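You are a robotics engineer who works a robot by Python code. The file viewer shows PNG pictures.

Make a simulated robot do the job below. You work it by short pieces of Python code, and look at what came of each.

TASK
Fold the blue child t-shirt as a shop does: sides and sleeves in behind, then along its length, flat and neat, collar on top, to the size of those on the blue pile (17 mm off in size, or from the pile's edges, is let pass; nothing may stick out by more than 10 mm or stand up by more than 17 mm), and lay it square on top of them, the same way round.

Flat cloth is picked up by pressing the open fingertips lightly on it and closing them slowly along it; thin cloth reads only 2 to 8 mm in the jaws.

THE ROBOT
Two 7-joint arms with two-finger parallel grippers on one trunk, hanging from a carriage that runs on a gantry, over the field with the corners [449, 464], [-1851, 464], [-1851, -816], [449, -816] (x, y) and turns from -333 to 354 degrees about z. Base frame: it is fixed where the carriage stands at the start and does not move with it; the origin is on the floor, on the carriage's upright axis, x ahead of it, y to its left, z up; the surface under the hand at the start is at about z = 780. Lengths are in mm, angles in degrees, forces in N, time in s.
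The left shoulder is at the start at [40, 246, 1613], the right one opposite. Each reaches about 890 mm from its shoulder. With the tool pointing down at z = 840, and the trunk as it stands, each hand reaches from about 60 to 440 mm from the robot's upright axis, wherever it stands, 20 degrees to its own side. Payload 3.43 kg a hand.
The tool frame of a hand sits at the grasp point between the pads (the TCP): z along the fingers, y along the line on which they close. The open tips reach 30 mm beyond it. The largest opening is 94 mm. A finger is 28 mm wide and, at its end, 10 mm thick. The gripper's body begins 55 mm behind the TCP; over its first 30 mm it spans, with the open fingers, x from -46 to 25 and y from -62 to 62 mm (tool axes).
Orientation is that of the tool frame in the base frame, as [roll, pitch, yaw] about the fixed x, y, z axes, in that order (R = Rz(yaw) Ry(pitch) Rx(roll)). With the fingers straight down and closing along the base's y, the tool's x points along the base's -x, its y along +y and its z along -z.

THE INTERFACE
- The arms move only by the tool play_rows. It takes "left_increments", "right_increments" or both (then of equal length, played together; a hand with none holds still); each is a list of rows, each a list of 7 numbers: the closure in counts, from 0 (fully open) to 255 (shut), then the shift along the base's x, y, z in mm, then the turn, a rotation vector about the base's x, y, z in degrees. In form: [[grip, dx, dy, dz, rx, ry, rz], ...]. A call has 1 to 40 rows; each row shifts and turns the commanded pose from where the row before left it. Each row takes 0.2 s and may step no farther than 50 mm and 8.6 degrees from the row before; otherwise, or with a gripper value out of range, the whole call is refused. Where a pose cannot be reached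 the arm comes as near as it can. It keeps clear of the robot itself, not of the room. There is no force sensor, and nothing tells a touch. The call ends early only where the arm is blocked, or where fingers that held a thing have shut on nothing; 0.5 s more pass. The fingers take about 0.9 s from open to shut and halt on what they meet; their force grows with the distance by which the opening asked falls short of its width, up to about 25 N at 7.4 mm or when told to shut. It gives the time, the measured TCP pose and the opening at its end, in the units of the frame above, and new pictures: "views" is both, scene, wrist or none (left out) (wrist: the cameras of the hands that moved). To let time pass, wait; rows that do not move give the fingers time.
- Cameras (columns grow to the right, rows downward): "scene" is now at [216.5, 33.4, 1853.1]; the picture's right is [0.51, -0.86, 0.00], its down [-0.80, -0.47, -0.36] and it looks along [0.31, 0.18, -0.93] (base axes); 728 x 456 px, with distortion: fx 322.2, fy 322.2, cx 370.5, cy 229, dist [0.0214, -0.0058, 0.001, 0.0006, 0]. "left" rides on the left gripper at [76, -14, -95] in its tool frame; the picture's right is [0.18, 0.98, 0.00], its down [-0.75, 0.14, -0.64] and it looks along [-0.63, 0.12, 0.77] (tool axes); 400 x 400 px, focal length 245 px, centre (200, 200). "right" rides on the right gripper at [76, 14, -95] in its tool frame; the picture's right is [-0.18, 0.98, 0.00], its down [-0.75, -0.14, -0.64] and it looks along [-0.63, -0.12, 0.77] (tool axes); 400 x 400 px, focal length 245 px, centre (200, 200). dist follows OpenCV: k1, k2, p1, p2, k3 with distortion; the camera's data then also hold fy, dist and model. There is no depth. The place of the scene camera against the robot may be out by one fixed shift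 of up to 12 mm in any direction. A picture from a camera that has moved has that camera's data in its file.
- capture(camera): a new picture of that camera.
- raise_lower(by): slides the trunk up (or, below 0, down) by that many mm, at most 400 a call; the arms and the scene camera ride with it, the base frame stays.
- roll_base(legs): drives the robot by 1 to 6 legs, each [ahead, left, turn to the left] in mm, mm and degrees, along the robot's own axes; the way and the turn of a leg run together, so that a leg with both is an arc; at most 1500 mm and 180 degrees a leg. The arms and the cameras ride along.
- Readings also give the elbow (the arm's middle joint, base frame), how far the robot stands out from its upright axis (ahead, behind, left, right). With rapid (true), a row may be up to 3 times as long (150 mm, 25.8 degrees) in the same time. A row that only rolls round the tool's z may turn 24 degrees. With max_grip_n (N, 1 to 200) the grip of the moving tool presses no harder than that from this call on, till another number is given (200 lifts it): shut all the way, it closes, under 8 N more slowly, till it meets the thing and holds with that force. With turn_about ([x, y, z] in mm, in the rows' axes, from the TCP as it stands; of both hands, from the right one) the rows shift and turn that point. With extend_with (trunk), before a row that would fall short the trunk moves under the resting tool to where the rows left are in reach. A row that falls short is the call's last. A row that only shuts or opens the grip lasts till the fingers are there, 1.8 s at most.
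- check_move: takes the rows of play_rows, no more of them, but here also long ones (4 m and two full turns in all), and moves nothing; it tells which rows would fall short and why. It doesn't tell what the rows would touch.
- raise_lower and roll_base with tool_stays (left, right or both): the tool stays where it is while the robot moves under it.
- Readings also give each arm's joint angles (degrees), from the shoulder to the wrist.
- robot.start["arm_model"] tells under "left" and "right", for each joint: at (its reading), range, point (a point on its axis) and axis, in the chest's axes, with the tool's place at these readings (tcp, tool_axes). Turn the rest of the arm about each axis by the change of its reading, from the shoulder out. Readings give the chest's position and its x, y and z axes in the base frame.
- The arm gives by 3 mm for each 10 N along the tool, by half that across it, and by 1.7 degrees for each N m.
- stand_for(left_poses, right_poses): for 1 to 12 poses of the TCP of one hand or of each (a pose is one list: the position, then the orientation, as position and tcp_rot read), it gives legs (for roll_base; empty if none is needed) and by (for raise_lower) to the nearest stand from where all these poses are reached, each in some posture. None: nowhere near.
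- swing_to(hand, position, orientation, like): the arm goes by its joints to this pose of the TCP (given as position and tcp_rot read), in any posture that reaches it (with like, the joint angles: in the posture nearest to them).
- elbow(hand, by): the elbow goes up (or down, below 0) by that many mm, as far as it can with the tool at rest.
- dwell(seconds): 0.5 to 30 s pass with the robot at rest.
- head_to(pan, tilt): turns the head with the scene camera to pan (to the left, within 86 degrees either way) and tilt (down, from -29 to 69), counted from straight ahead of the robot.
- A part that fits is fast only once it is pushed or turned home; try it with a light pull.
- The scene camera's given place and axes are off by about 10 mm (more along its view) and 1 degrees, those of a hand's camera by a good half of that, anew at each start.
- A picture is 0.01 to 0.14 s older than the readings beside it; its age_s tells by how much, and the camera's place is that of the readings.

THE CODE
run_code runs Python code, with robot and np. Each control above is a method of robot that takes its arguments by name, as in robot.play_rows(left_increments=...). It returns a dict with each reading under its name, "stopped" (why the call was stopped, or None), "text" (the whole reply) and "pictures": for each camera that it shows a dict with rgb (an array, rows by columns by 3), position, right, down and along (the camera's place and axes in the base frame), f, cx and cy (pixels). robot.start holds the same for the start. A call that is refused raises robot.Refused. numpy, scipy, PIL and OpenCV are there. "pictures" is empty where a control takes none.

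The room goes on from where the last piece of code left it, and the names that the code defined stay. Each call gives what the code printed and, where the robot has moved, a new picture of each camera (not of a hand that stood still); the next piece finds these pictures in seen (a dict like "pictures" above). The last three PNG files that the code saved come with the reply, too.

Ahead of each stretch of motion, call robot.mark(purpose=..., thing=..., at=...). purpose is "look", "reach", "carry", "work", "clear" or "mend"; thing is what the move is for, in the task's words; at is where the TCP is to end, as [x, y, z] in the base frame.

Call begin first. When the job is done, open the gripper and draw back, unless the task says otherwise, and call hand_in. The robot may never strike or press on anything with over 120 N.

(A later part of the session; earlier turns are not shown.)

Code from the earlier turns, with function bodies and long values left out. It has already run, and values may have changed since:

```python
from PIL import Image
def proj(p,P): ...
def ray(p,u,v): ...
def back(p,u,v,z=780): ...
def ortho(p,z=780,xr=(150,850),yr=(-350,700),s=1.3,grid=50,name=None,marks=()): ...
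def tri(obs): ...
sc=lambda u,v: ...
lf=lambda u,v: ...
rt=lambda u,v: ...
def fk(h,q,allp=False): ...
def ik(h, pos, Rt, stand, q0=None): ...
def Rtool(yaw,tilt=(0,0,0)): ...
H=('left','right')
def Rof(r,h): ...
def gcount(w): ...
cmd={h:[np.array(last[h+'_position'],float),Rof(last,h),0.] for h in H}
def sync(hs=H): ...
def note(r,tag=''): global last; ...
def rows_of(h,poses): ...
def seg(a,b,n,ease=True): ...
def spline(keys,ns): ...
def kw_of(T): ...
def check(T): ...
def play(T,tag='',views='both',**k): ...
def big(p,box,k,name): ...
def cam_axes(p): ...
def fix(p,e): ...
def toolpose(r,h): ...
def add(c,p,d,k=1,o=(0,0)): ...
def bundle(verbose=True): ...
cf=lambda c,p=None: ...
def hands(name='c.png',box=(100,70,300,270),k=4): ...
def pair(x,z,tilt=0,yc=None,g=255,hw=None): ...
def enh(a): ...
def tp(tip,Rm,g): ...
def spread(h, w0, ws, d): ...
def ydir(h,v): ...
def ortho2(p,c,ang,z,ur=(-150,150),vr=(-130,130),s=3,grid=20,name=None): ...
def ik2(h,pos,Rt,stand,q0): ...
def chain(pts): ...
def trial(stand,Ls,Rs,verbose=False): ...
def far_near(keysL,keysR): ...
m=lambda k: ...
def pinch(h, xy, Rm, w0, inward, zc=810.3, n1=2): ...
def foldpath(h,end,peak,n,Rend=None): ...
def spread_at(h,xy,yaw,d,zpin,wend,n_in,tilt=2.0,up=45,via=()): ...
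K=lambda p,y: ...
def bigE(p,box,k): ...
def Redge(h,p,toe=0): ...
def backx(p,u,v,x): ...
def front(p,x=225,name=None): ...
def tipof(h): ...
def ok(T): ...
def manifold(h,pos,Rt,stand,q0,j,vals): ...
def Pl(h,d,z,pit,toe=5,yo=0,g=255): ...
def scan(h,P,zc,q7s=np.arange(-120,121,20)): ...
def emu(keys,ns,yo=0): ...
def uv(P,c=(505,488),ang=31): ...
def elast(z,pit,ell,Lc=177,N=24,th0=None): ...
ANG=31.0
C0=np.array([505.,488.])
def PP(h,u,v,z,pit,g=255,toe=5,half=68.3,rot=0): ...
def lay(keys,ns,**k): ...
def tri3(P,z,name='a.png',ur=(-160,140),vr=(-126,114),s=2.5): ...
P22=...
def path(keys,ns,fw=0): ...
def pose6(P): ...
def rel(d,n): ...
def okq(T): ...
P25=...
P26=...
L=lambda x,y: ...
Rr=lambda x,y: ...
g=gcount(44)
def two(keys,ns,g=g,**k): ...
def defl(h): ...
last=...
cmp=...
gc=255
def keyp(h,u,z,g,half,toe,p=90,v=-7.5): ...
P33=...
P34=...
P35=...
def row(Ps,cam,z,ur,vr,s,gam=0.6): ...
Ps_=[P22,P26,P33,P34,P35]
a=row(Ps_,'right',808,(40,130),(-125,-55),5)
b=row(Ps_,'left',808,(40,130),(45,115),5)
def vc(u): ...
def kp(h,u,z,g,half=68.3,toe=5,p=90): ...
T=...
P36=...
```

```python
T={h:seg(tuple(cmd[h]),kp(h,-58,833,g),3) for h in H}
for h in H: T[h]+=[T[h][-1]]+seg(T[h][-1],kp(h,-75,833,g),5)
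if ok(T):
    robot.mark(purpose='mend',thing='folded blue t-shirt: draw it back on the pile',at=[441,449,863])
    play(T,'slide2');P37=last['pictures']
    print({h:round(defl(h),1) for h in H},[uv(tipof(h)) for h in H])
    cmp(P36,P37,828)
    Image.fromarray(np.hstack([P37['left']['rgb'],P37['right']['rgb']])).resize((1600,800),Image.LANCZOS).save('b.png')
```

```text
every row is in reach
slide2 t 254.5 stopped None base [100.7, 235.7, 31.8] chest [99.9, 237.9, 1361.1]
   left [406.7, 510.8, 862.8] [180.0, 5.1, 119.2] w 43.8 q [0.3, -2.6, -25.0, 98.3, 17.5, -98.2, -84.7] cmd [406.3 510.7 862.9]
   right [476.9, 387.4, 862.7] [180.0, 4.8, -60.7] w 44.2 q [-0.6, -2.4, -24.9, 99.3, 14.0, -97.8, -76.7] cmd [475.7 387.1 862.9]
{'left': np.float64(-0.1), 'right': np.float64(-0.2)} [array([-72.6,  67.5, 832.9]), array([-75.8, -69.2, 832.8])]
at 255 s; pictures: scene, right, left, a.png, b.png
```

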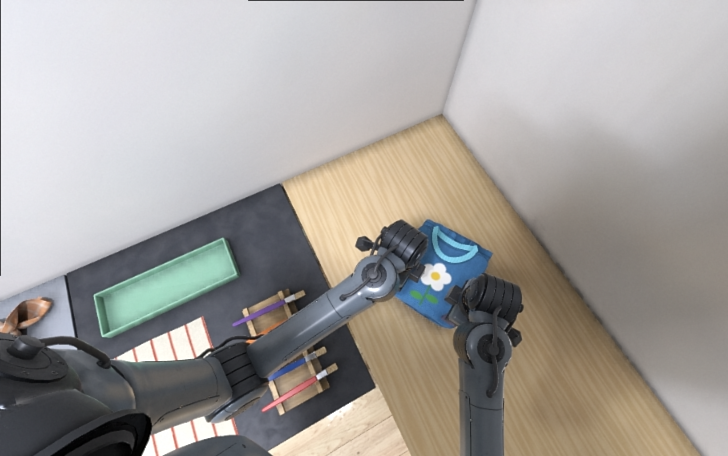

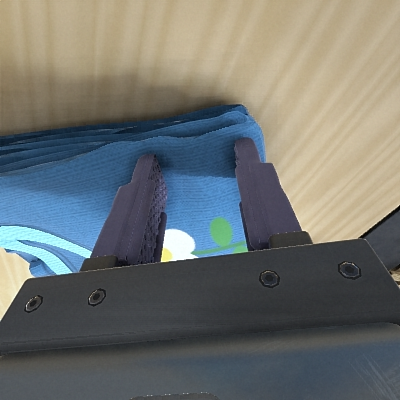

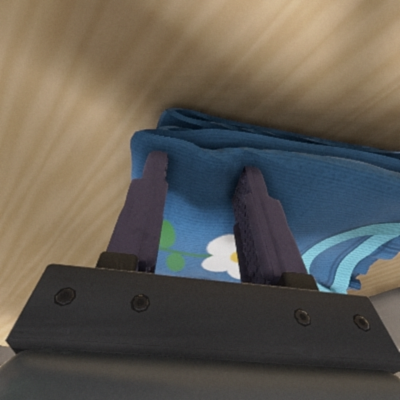

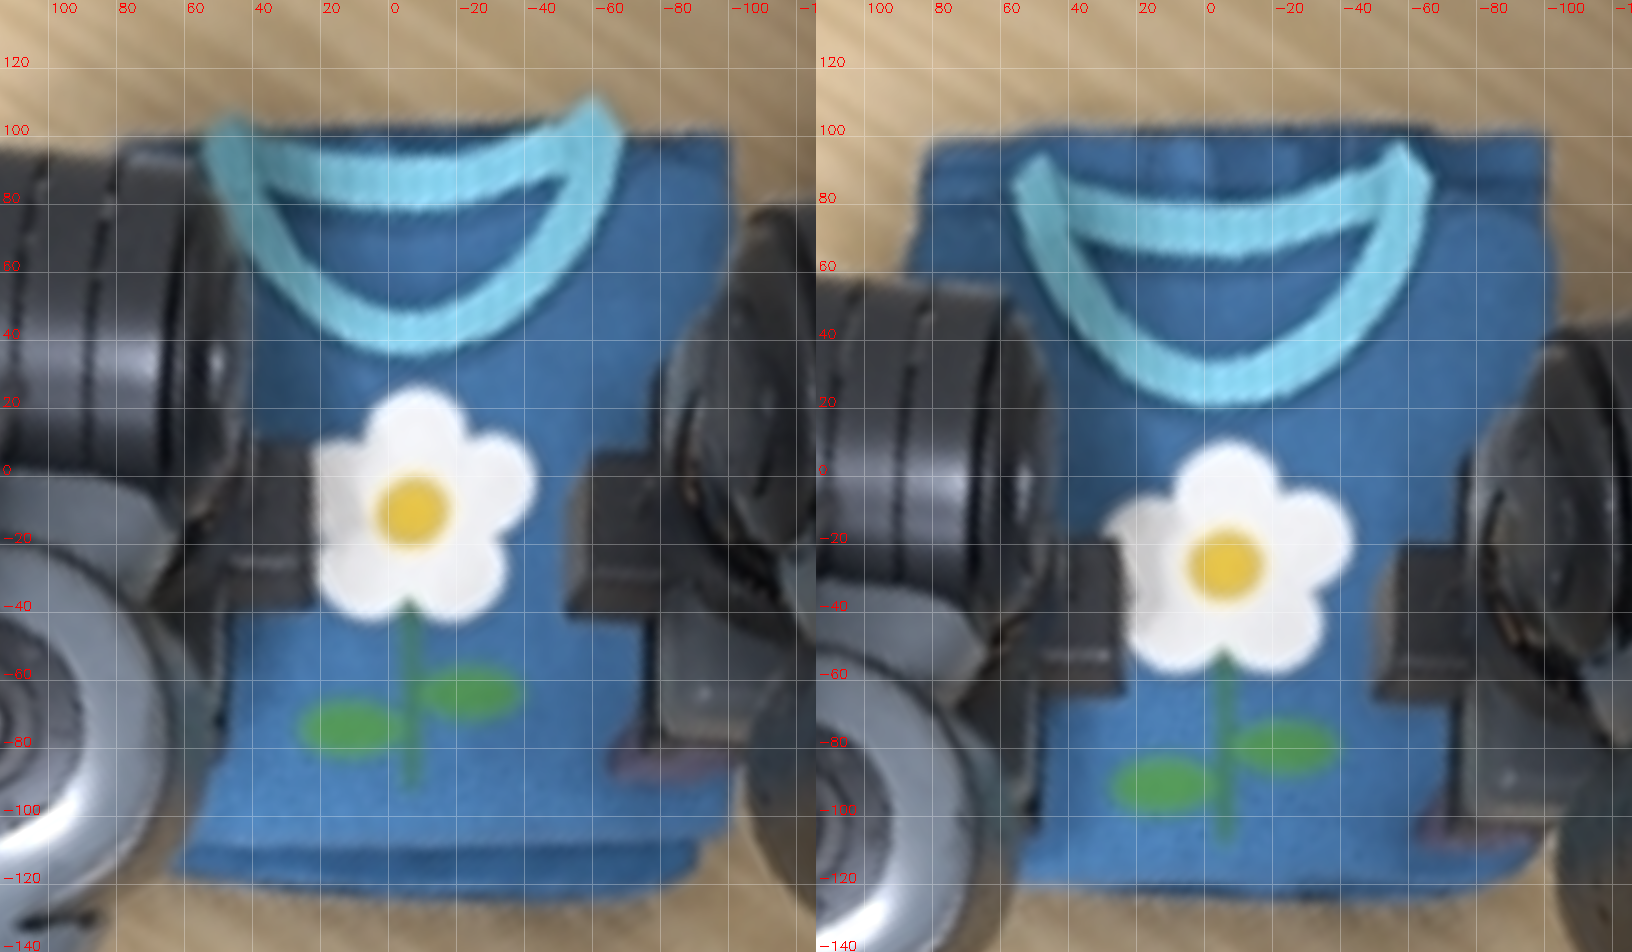

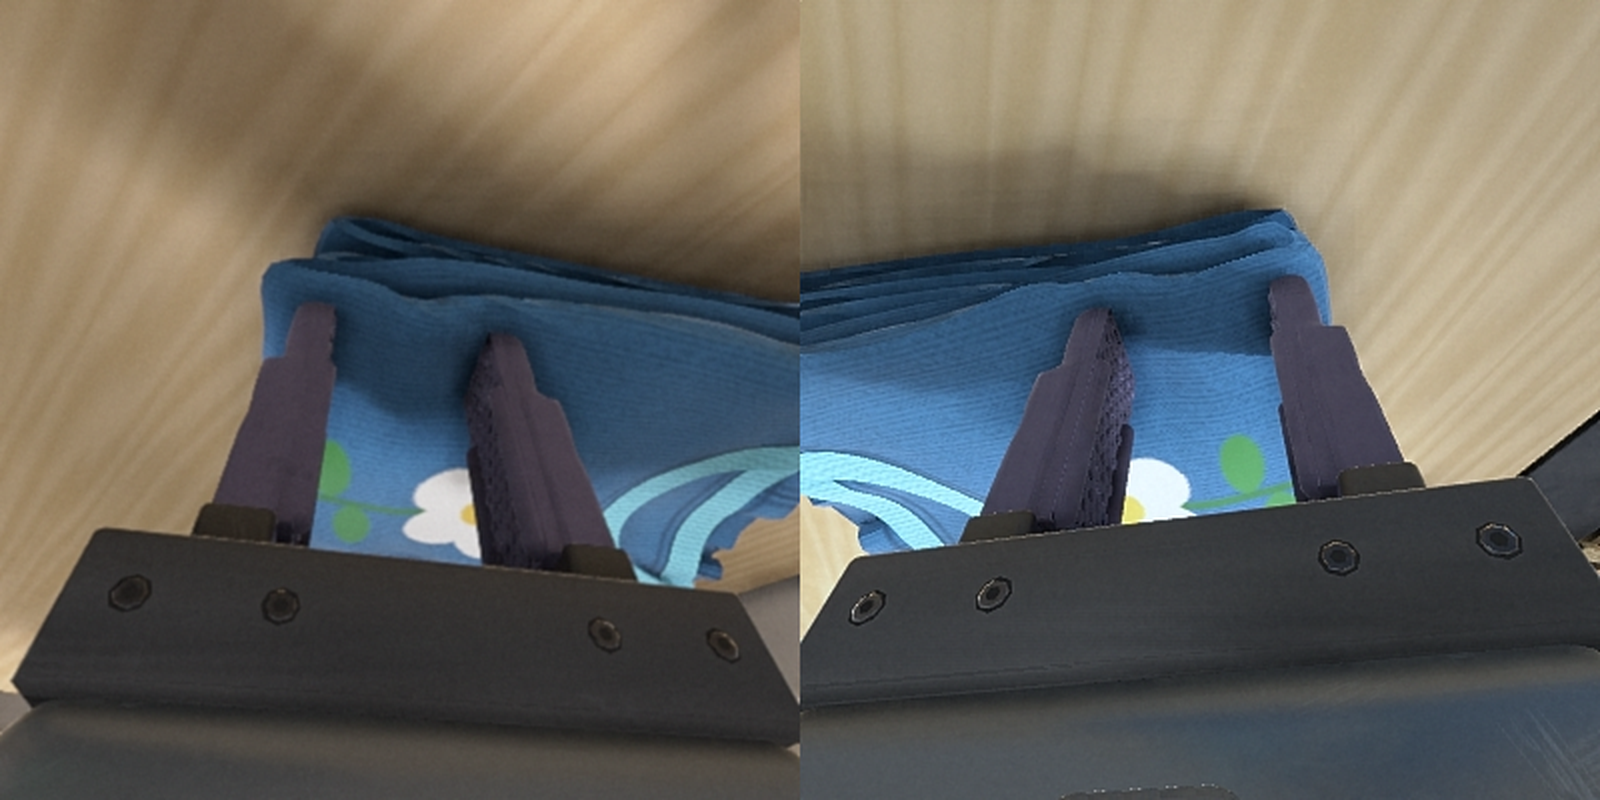

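```python
robot.mark(purpose='mend',thing='folded blue t-shirt: draw the upper half over the hem',at=[505,486,862])
T={h:spline([tuple(cmd[h]),kp(h,-74,848,g),kp(h,-40,864,g),kp(h,-3,856,g),kp(h,0,849,g)],[2,2,3,1]) for h in H}
if ok(T):
    play(T,'hover mid');P38=last['pictures']
    print({h:round(defl(h),1) for h in H},[uv(tipof(h)) for h in H])
    tri3(P38,835,name='a.png')
    Image.fromarray(np.hstack([P38['left']['rgb'],P38['right']['rgb']])).resize((1600,800),Image.LANCZOS).save('b.png')
```

```text
every row is in reach
hover mid t 256.8 stopped None base [100.7, 235.7, 31.8] chest [99.5, 237.6, 1361.1]
   left [471.3, 547.2, 878.1] [-179.8, 5.1, 119.2] w 43.8 q [11.7, -7.2, -19.7, 86.1, 14.8, -98.5, -86.2] cmd [471.7 547.4 878.9]
   right [541.1, 423.7, 878.7] [179.8, 4.8, -60.7] w 44.2 q [10.5, -6.7, -19.2, 87.9, 11.5, -98.6, -79.0] cmd [541.1 423.8 878.9]
{'left': np.float64(-0.8), 'right': np.float64(-0.2)} [array([  1.4,  65.4, 848.2]), array([ -2.2, -71.2, 848.8])]
at 257 s; pictures: scene, right, left, a.png, b.png
```

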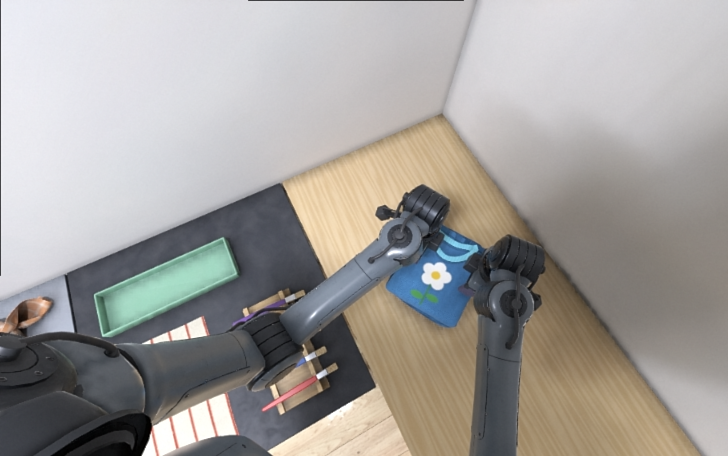

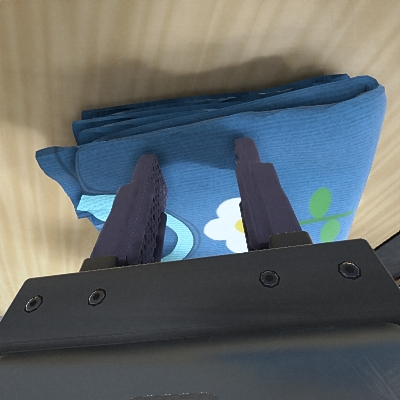

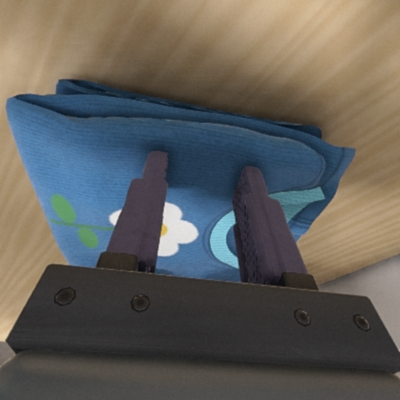

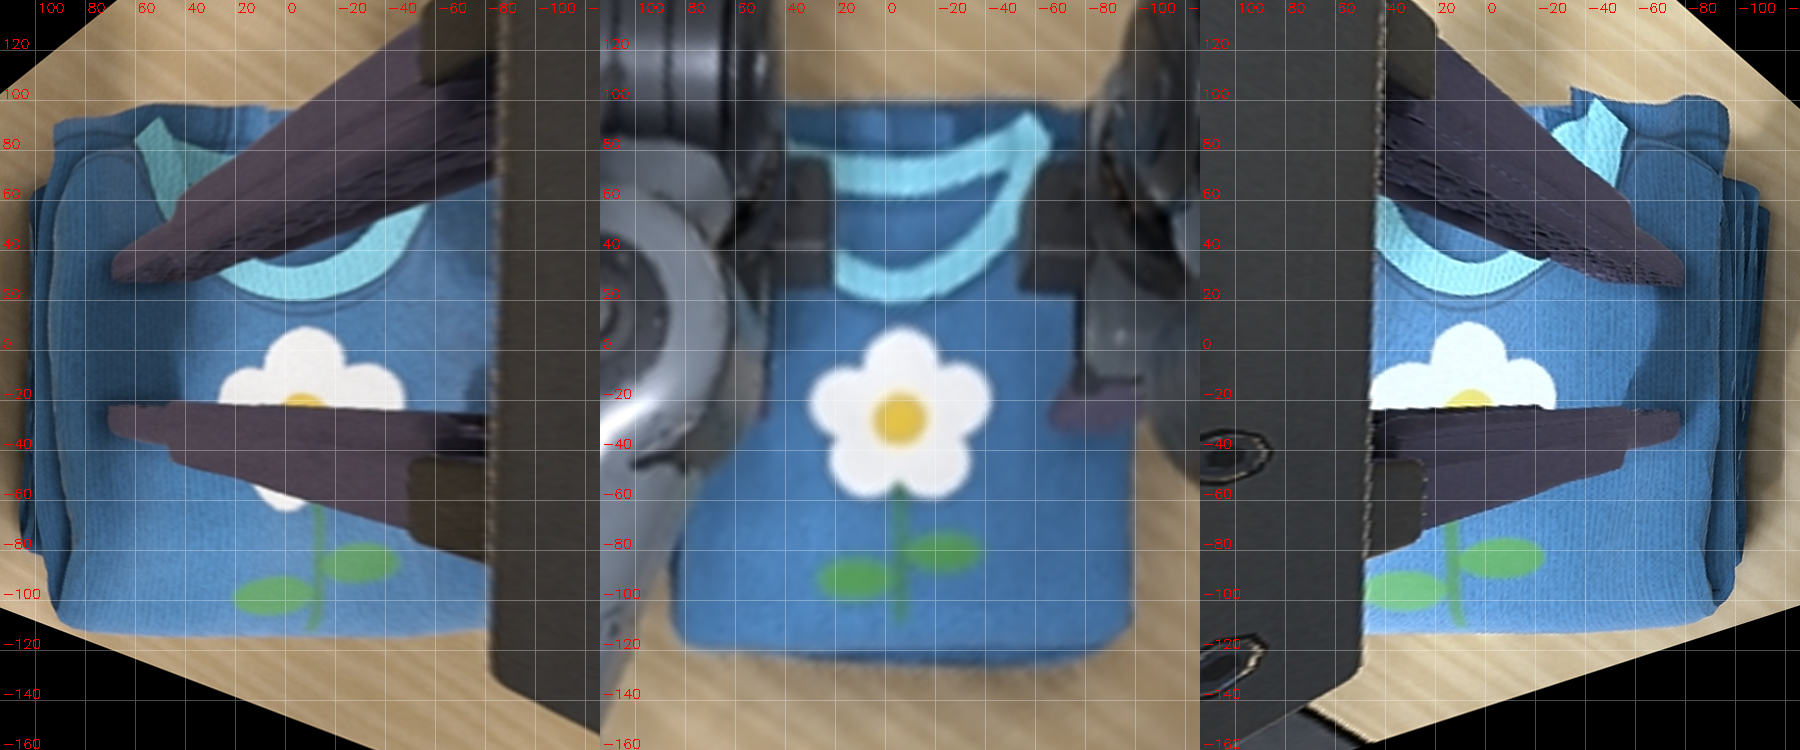

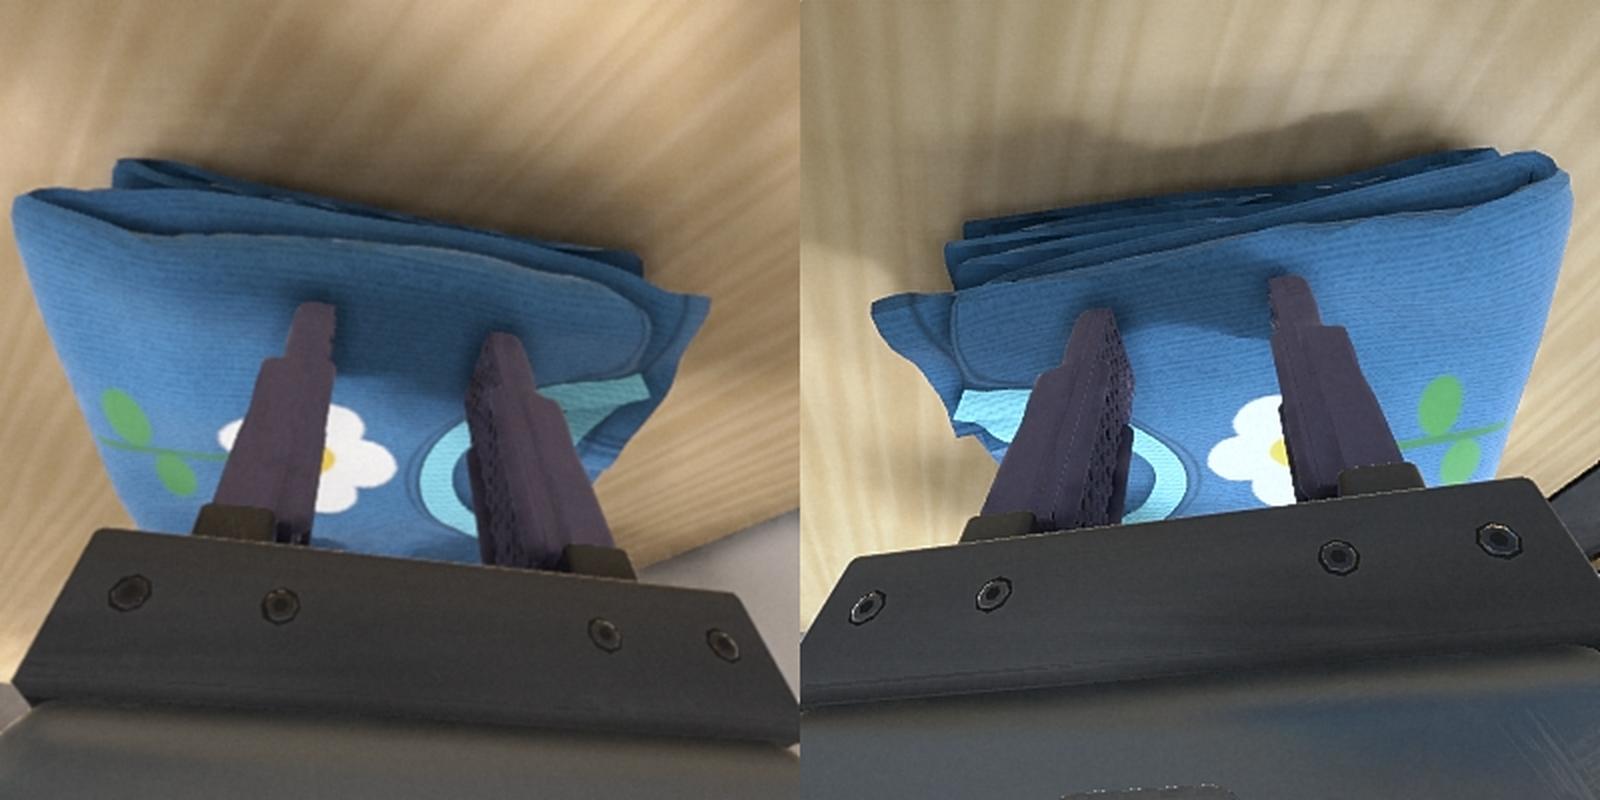

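```python
T={h:seg(tuple(cmd[h]),kp(h,0,831.5,g),3) for h in H}
for h in H: T[h]+=[T[h][-1]]+seg(T[h][-1],kp(h,20,831.5,g),6)
if ok(T):
    robot.mark(purpose='mend',thing='folded blue t-shirt: draw the upper half over the hem',at=[524,495,861])
    play(T,'roll3');P39=last['pictures']
    print({h:round(defl(h),1) for h in H},[uv(tipof(h)) for h in H])
    tri3(P39,835,name='a.png')
    Image.fromarray(np.hstack([P39['left']['rgb'],P39['right']['rgb']])).resize((1600,800),Image.LANCZOS).save('b.png')
```

```text
every row is in reach
roll3 t 259.1 stopped None base [100.7, 235.7, 31.8] chest [99.5, 237.6, 1361.1]
   left [488.6, 556.7, 861.7] [-179.7, 5.1, 119.2] w 43.8 q [14.7, -8.9, -17.3, 79.2, 13.5, -94.9, -86.8] cmd [489.2 557.2 861.4]
   right [558.4, 433.8, 861.4] [179.7, 4.8, -60.6] w 44.2 q [13.5, -8.2, -16.9, 81.0, 10.4, -95.0, -79.8] cmd [558.6 433.5 861.4]
{'left': np.float64(0.3), 'right': np.float64(0.0)} [array([ 21.1,  64.7, 831.8]), array([ 17.8, -71.4, 831.5])]
at 259 s; pictures: scene, right, left, a.png, b.png
```

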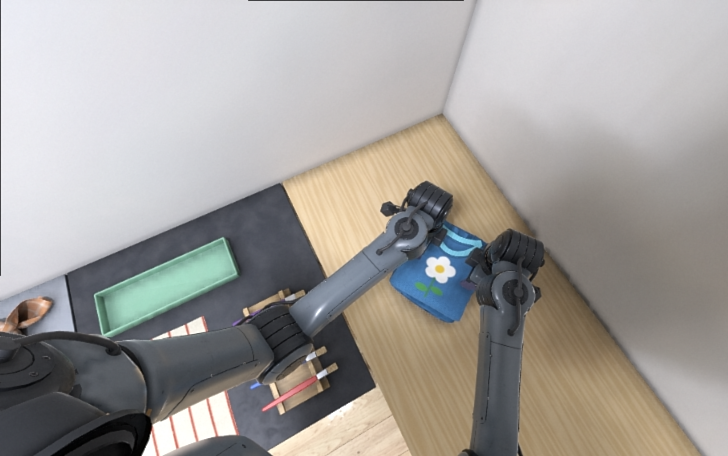

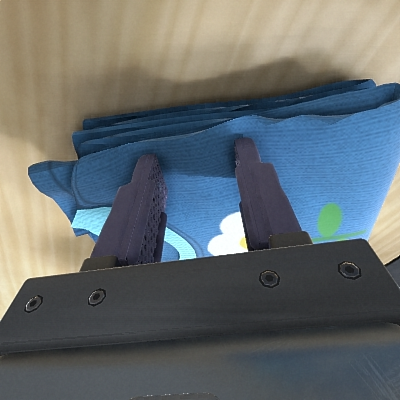

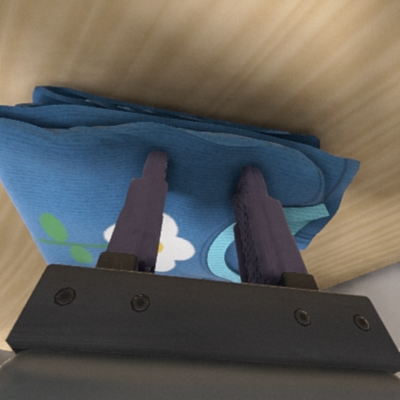

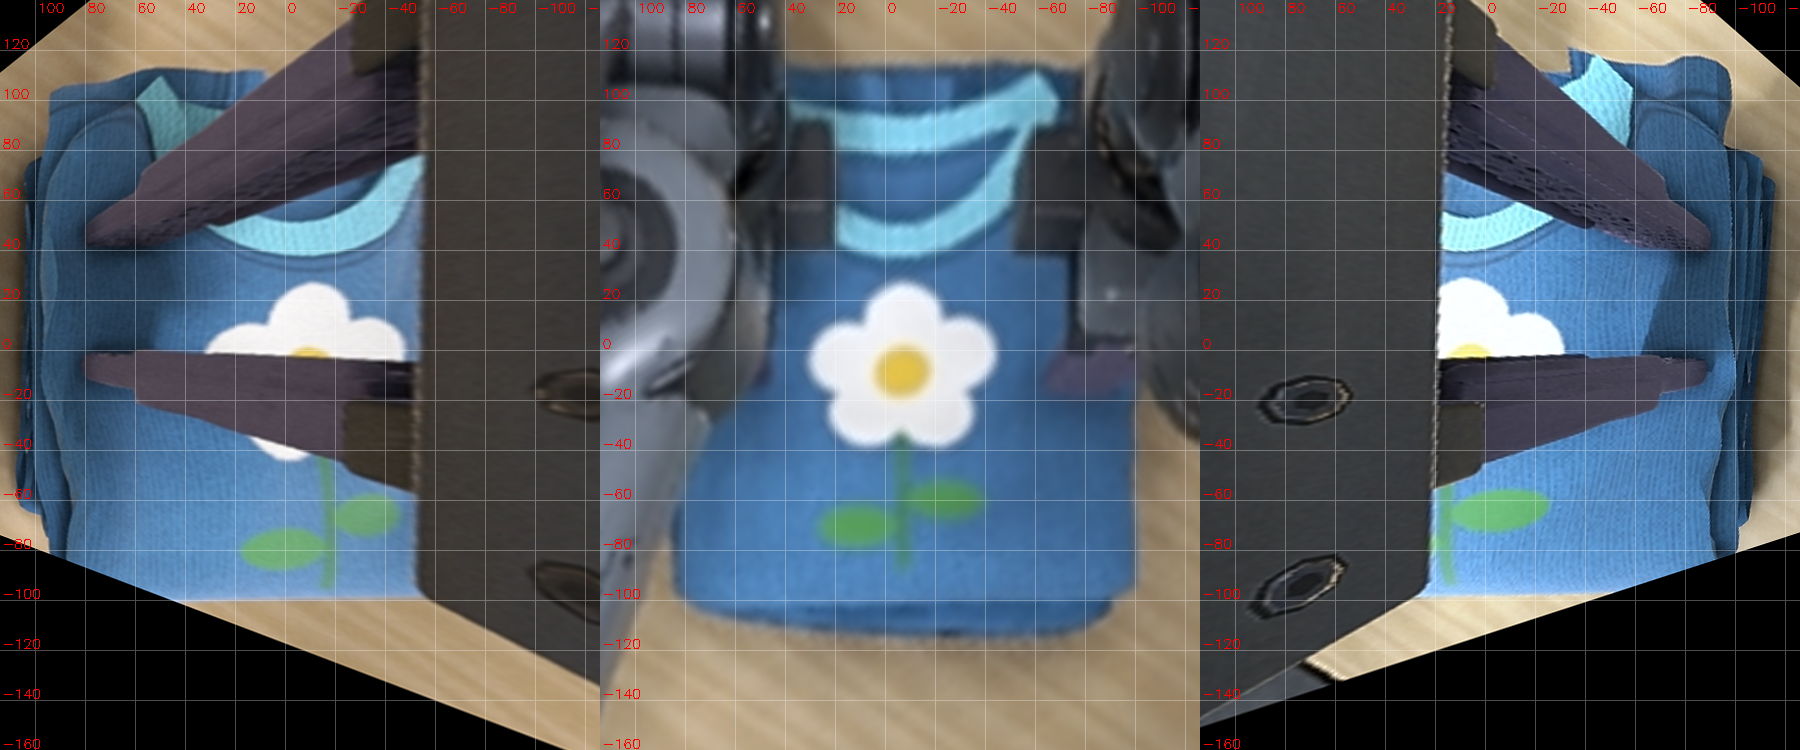

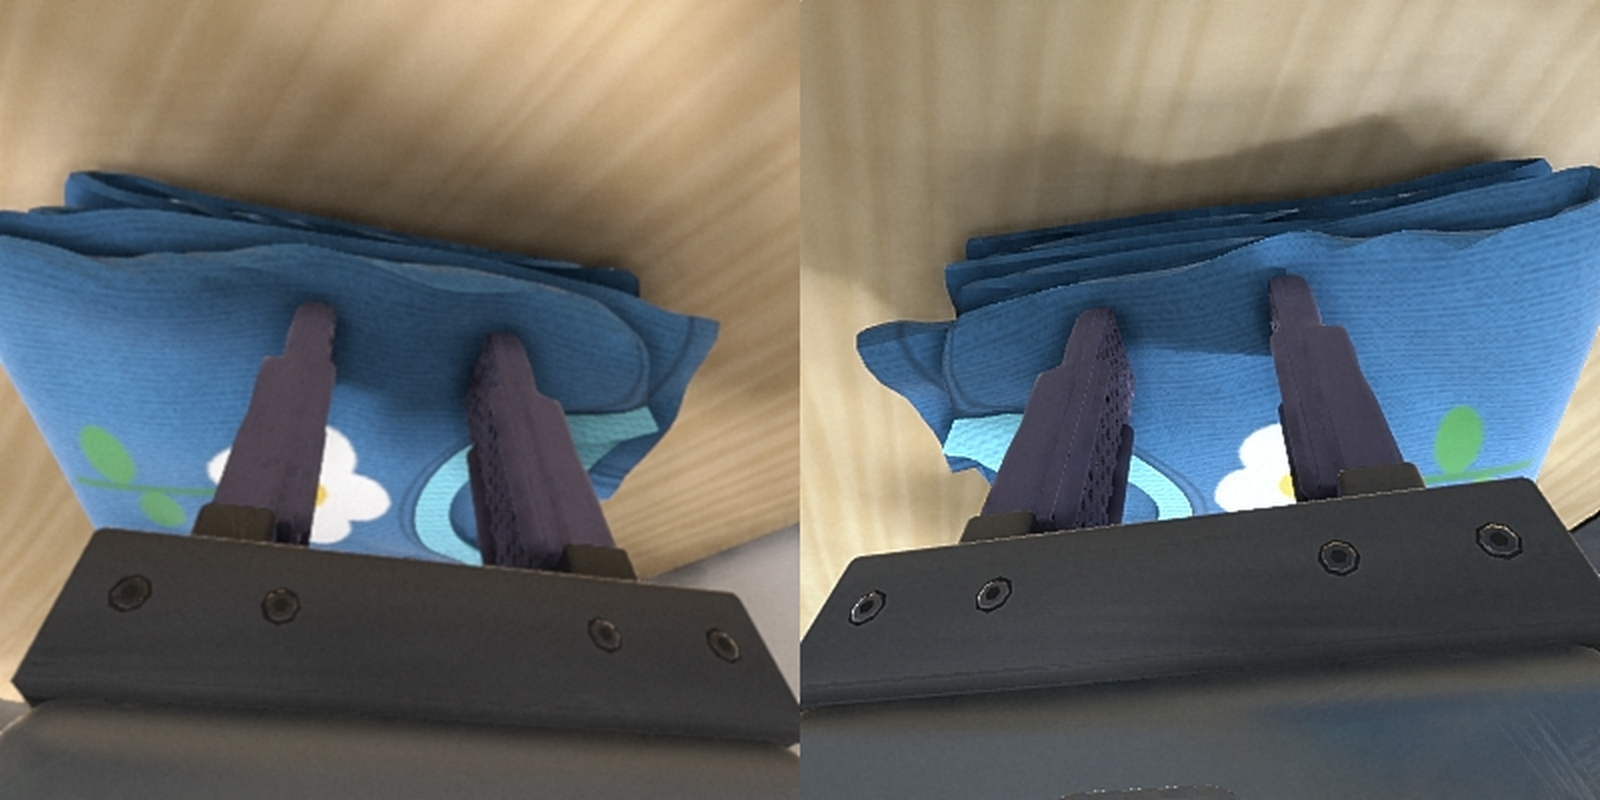

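```python
robot.mark(purpose='mend',thing='folded blue t-shirt: draw the upper half over the hem',at=[588,532,885])
g60=gcount(62)
T={h:spline([tuple(cmd[h]),kp(h,21,848,g),kp(h,55,868,g60,71,4,96),kp(h,90,858,g60,75,3,102)],[2,3,3]) for h in H}
T2={h:T[h]+spline([T[h][-1],kp(h,90,823,g60,75,3,102),kp(h,98,823,gcount(36),75,3,106),kp(h,100,865,g60,75,3,100)],[3,4,4]) for h in H}
print(ok(T2))
if ok(T):
    play(T,'hover far');P40=last['pictures']
    print({h:round(defl(h),1) for h in H},[uv(tipof(h)) for h in H])
    tri3(P40,828,name='a.png',ur=(-140,160))
    Image.fromarray(np.hstack([P40['left']['rgb'],P40['right']['rgb']])).resize((1600,800),Image.LANCZOS).save('b.png')
```

```text
every row is in reach
True
every row is in reach
hover far t 261.5 stopped None base [100.7, 235.7, 31.8] chest [99.5, 237.7, 1361.1]
   left [553.2, 599.1, 886.8] [-167.8, 2.6, 120.1] w 61.9 q [38.4, -13.1, -9.6, 47.0, 10.3, -98.4, -86.0] cmd [552.9 599.5 887.3]
   right [628.3, 466.3, 887.2] [167.8, 2.9, -61.5] w 62.2 q [35.8, -12.1, -8.1, 51.7, 7.7, -99.9, -80.9] cmd [627.9 465.9 887.3]
{'left': np.float64(-0.5), 'right': np.float64(-0.1)} [array([ 92.2,  69.2, 857.5]), array([ 88.2, -80.3, 857.9])]
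at 261 s; pictures: scene, right, left, a.png, b.png
```

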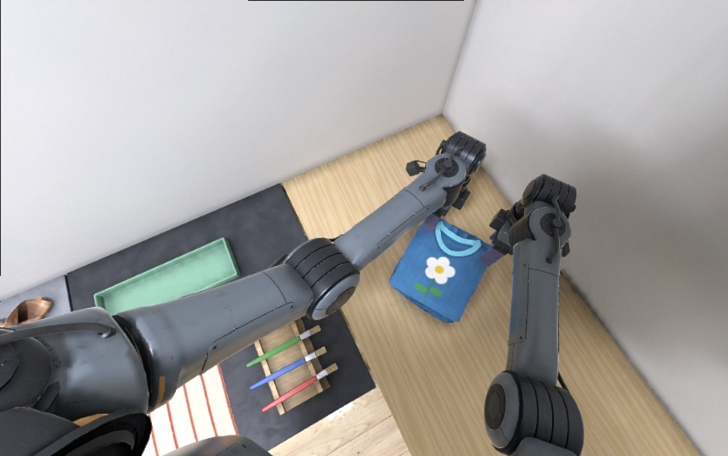

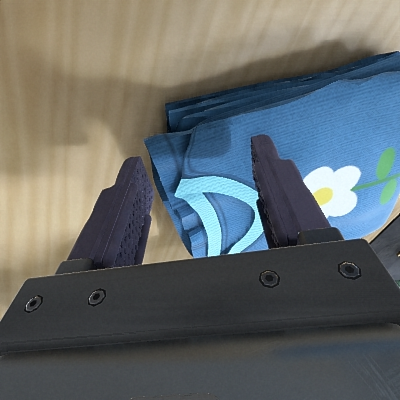

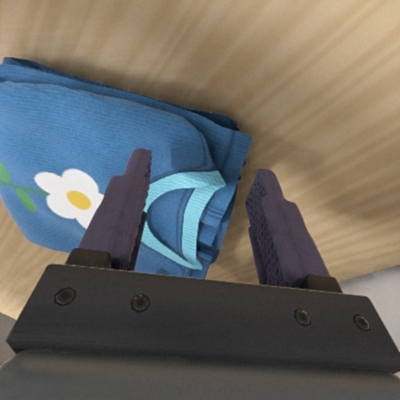

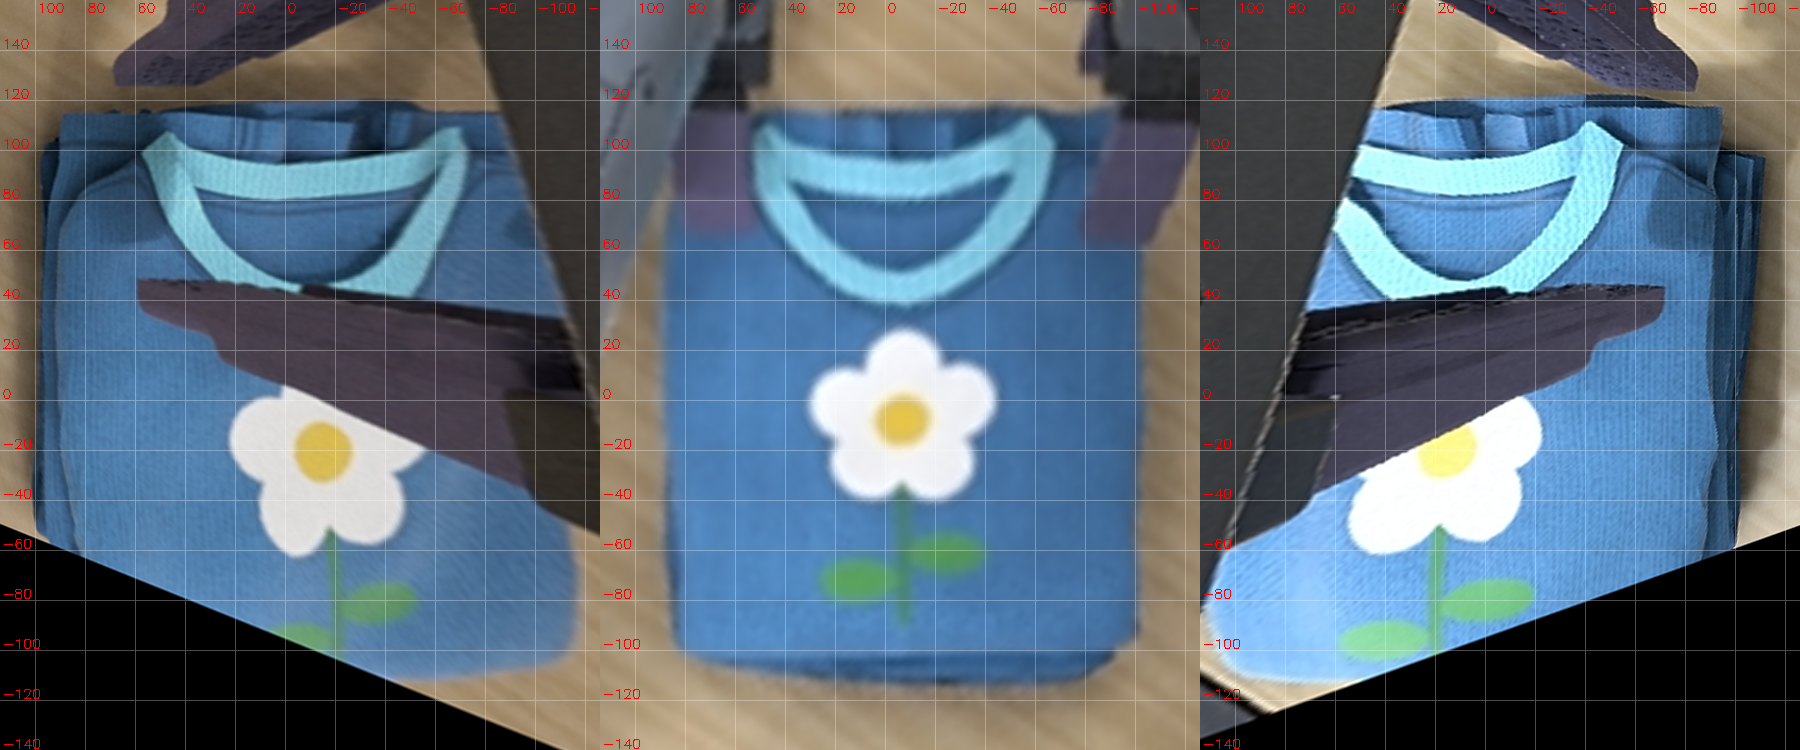

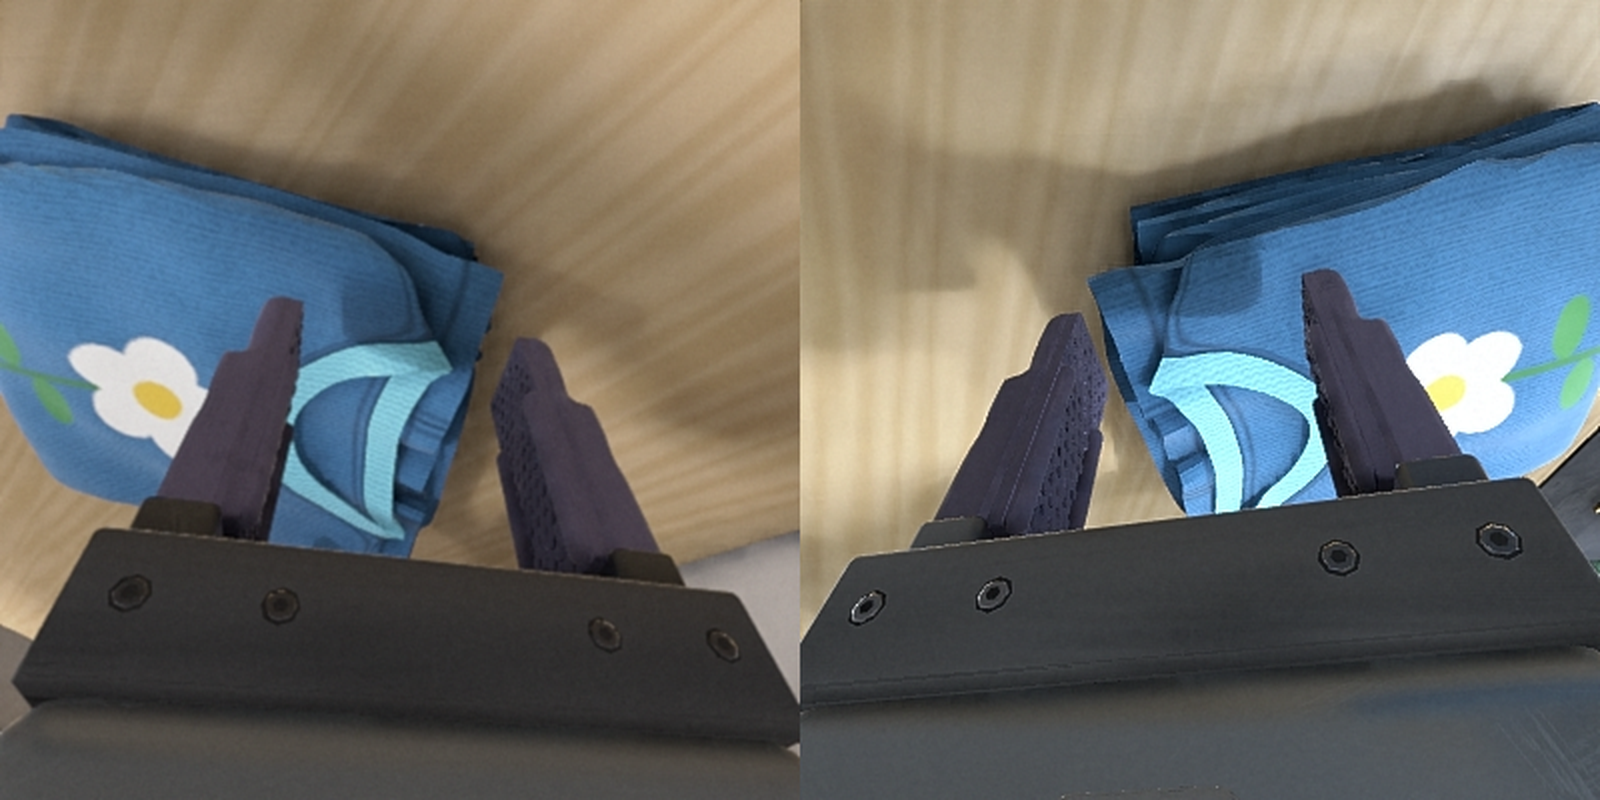

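```python
def sq(h,ub,zn,w,p=105,half=78,toe=3):
    a=np.radians(p-90);zf=zn-w*np.sin(a);uf=ub-(822-zf)*np.tan(a)
    uc=uf-w/2*np.cos(a);zc=(zn+zf)/2
    return PP(h,uc,vc(uc),zc,p,g=gcount(w),half=half,toe=toe,rot=-1.7)
# rot=-1.7 puts the left hand 2.3 ahead and the right 2.3 behind
UB={'left':115.5,'right':116.5}
T={h:spline([tuple(cmd[h]),sq(h,UB[h]+7,853,80),sq(h,UB[h]+5,842,80),sq(h,UB[h],838,80),sq(h,UB[h],831.3,80)],[3,2,2,2]) for h in H}
T2={h:T[h]+[sq(h,UB[h],831.3,w) for w in np.arange(77,52,-3)] for h in H}
print(ok(T2))
if ok(T):
    robot.mark(purpose='mend',thing='folded blue t-shirt: draw the upper half over the hem',at=[580,526,850])
    play(T,'brace');P41=last['pictures']
    print({h:round(defl(h),1) for h in H},[uv(tipof(h)) for h in H])
    tri3(P41,828,name='a.png',ur=(-140,160))
    Image.fromarray(np.hstack([P41['left']['rgb'],P41['right']['rgb']])).resize((1600,800),Image.LANCZOS).save('b.png')
```

```text
every row is in reach
True
every row is in reach
brace t 264.4 stopped None base [100.7, 235.7, 31.8] chest [99.9, 237.9, 1361.1]
   left [541.0, 595.7, 852.1] [-165.2, 3.0, 120.2] w 79.5 q [38.9, -13.2, -7.4, 40.3, 8.9, -94.6, -85.9] cmd [538.7 594.9 849.9]
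   right [618.6, 456.7, 849.8] [165.0, 3.0, -61.6] w 80.2 q [36.0, -12.2, -6.0, 45.1, 6.5, -96.2, -81.0] cmd [617.4 456.6 849.9]
{'left': np.float64(2.2), 'right': np.float64(-0.1)} [array([ 78.6,  72.4, 823.1]), array([ 73.6, -83.5, 820.9])]
at 264 s; pictures: scene, right, left, a.png, b.png
```

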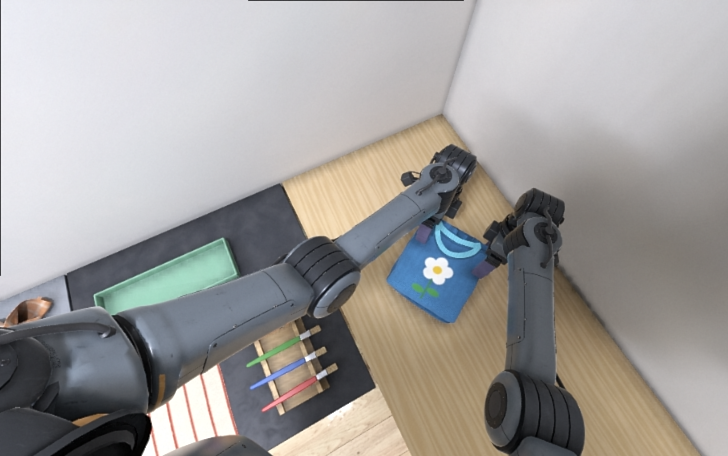

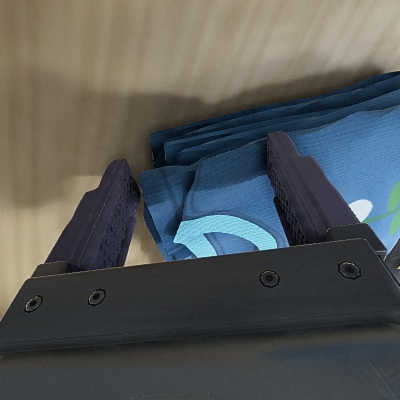

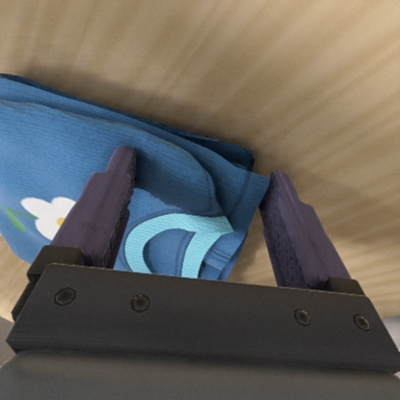

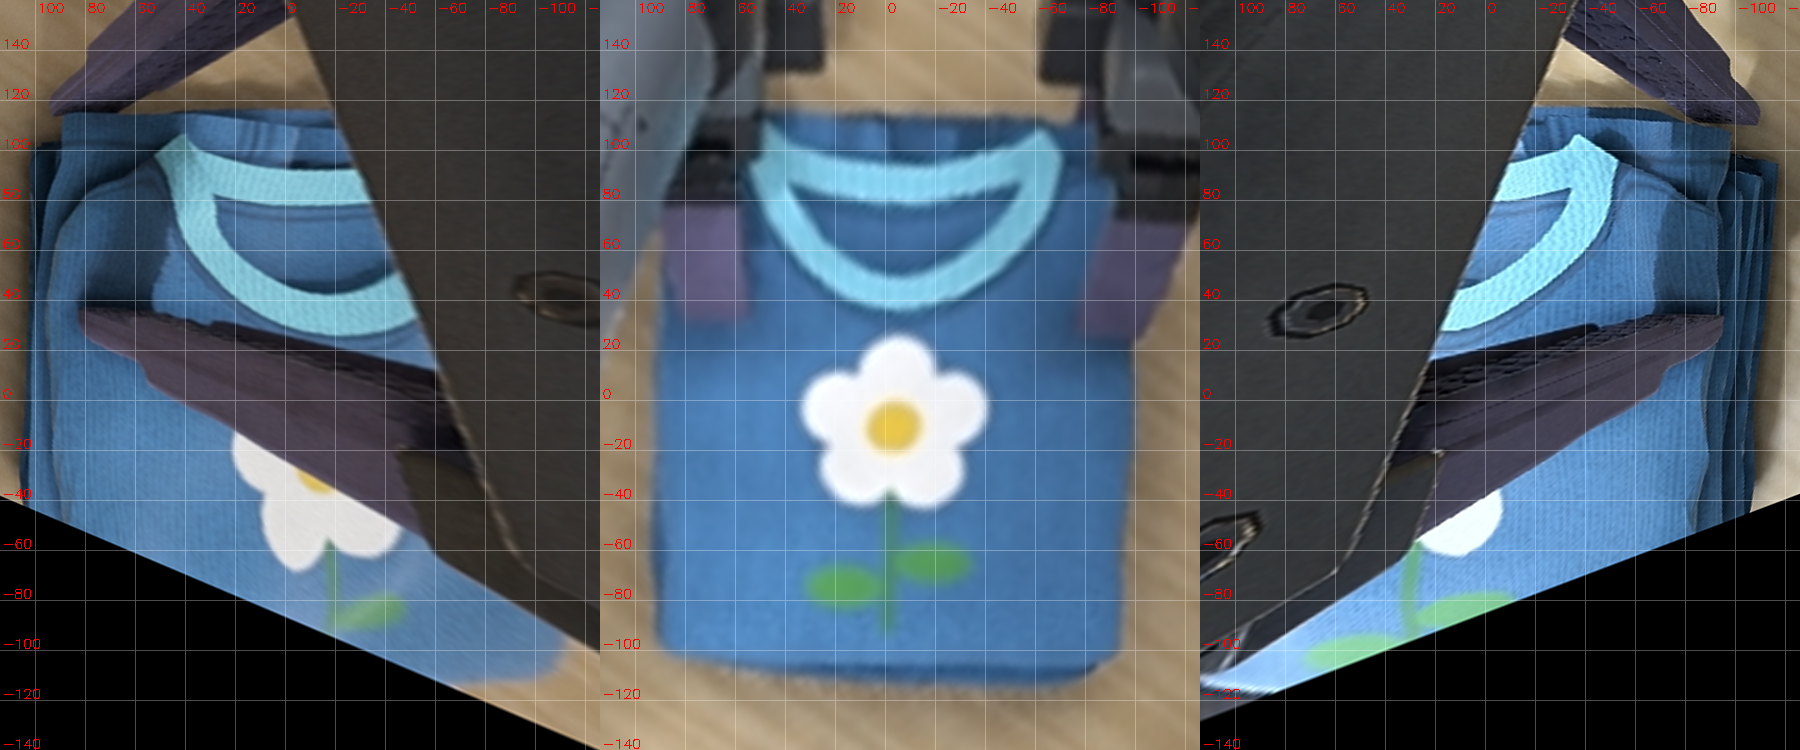

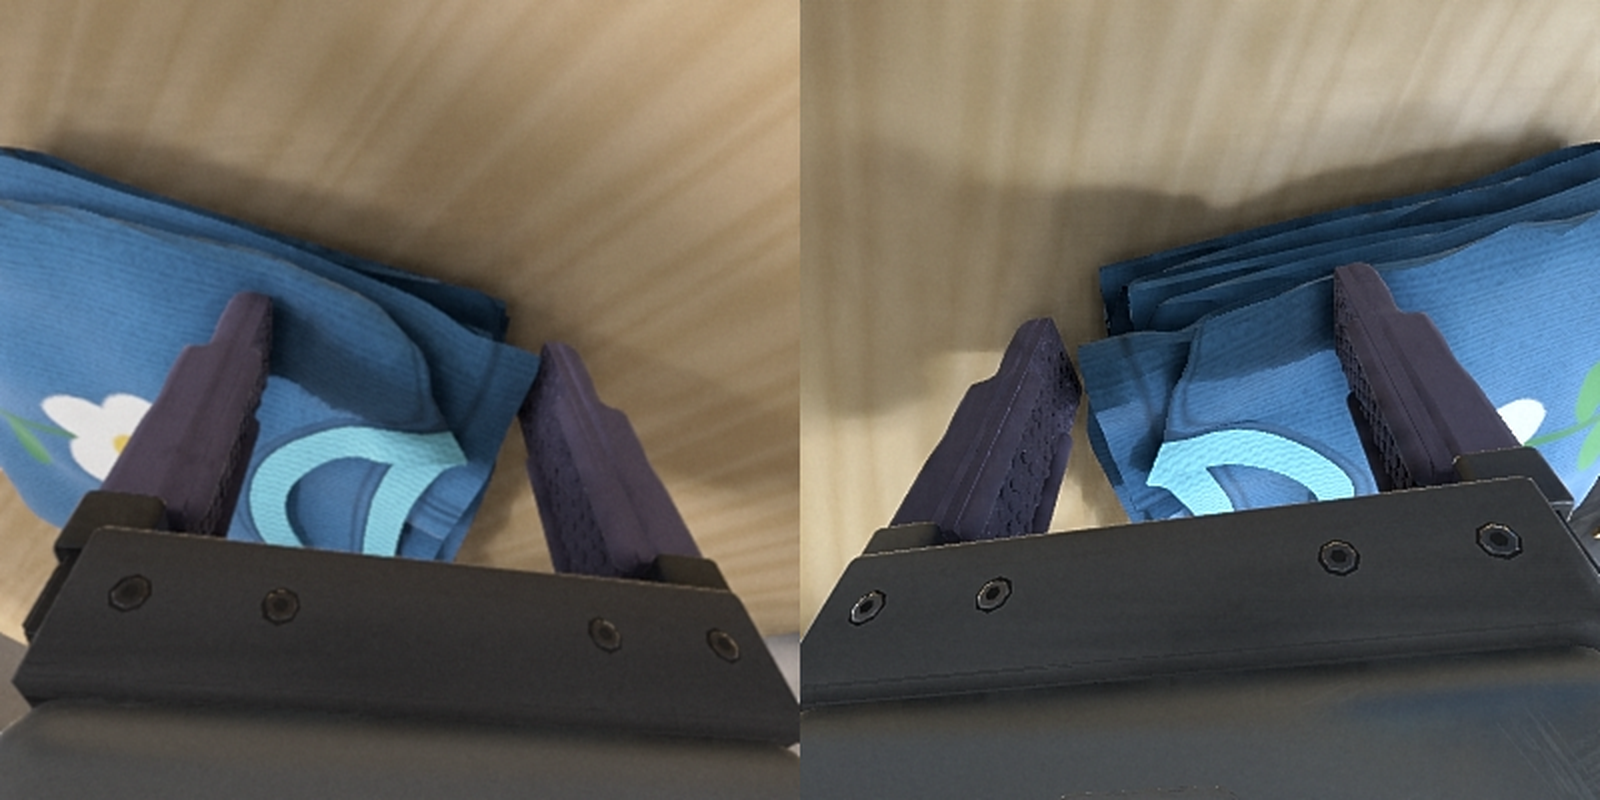

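```python
UB={'left':118.3,'right':117.2}
def sq2(h,ut,zn,w,p=105,half=78,toe=3):
    # far pad tip stays at u=ut
    a=np.radians(p-90);zf=zn-w*np.sin(a);uc=ut-w/2*np.cos(a);zc=(zn+zf)/2
    return PP(h,uc,vc(75),zc,p,g=gcount(w),half=half,toe=toe,rot=-1.7)
UT={h:UB[h]-3.05 for h in H}
ws=[80,77,74,71,68,65]
T={}
for h in H:
    rows=[sq2(h,UT[h],831.3,80)]
    # the grip starts a row later than the arm, so it is told a row early
    for i,w in enumerate(ws):
        P=sq2(h,UT[h],831.3,w);rows.append((P[0],P[1],gcount(ws[min(i+1,len(ws)-1)])))
    T[h]=rows
if ok(T):
    play(T,'square1');P42=last['pictures']
    print({h:round(defl(h),1) for h in H},[uv(tipof(h)) for h in H])
    tri3(P42,828,name='a.png',ur=(-140,160))
    Image.fromarray(np.hstack([P42['left']['rgb'],P42['right']['rgb']])).resize((1600,800),Image.LANCZOS).save('b.png')
```

```text
every row is in reach
square1 t 266.8 stopped None base [100.7, 235.7, 31.8] chest [99.3, 237.5, 1361.1]
   left [546.6, 599.4, 851.3] [-164.5, 2.9, 120.1] w 65.0 q [42.5, -13.5, -6.0, 34.1, 8.0, -92.6, -85.5] cmd [547.3 600.  851.8]
   right [623.9, 460.3, 851.1] [164.7, 2.7, -61.4] w 64.2 q [38.5, -12.4, -5.6, 41.3, 6.2, -95.1, -80.7] cmd [624.2 460.7 851.8]
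{'left': np.float64(-0.5), 'right': np.float64(-0.7)} [array([ 85. ,  72.7, 822.4]), array([ 79.8, -83.3, 822.2])]
at 267 s; pictures: scene, right, left, a.png, b.png
```

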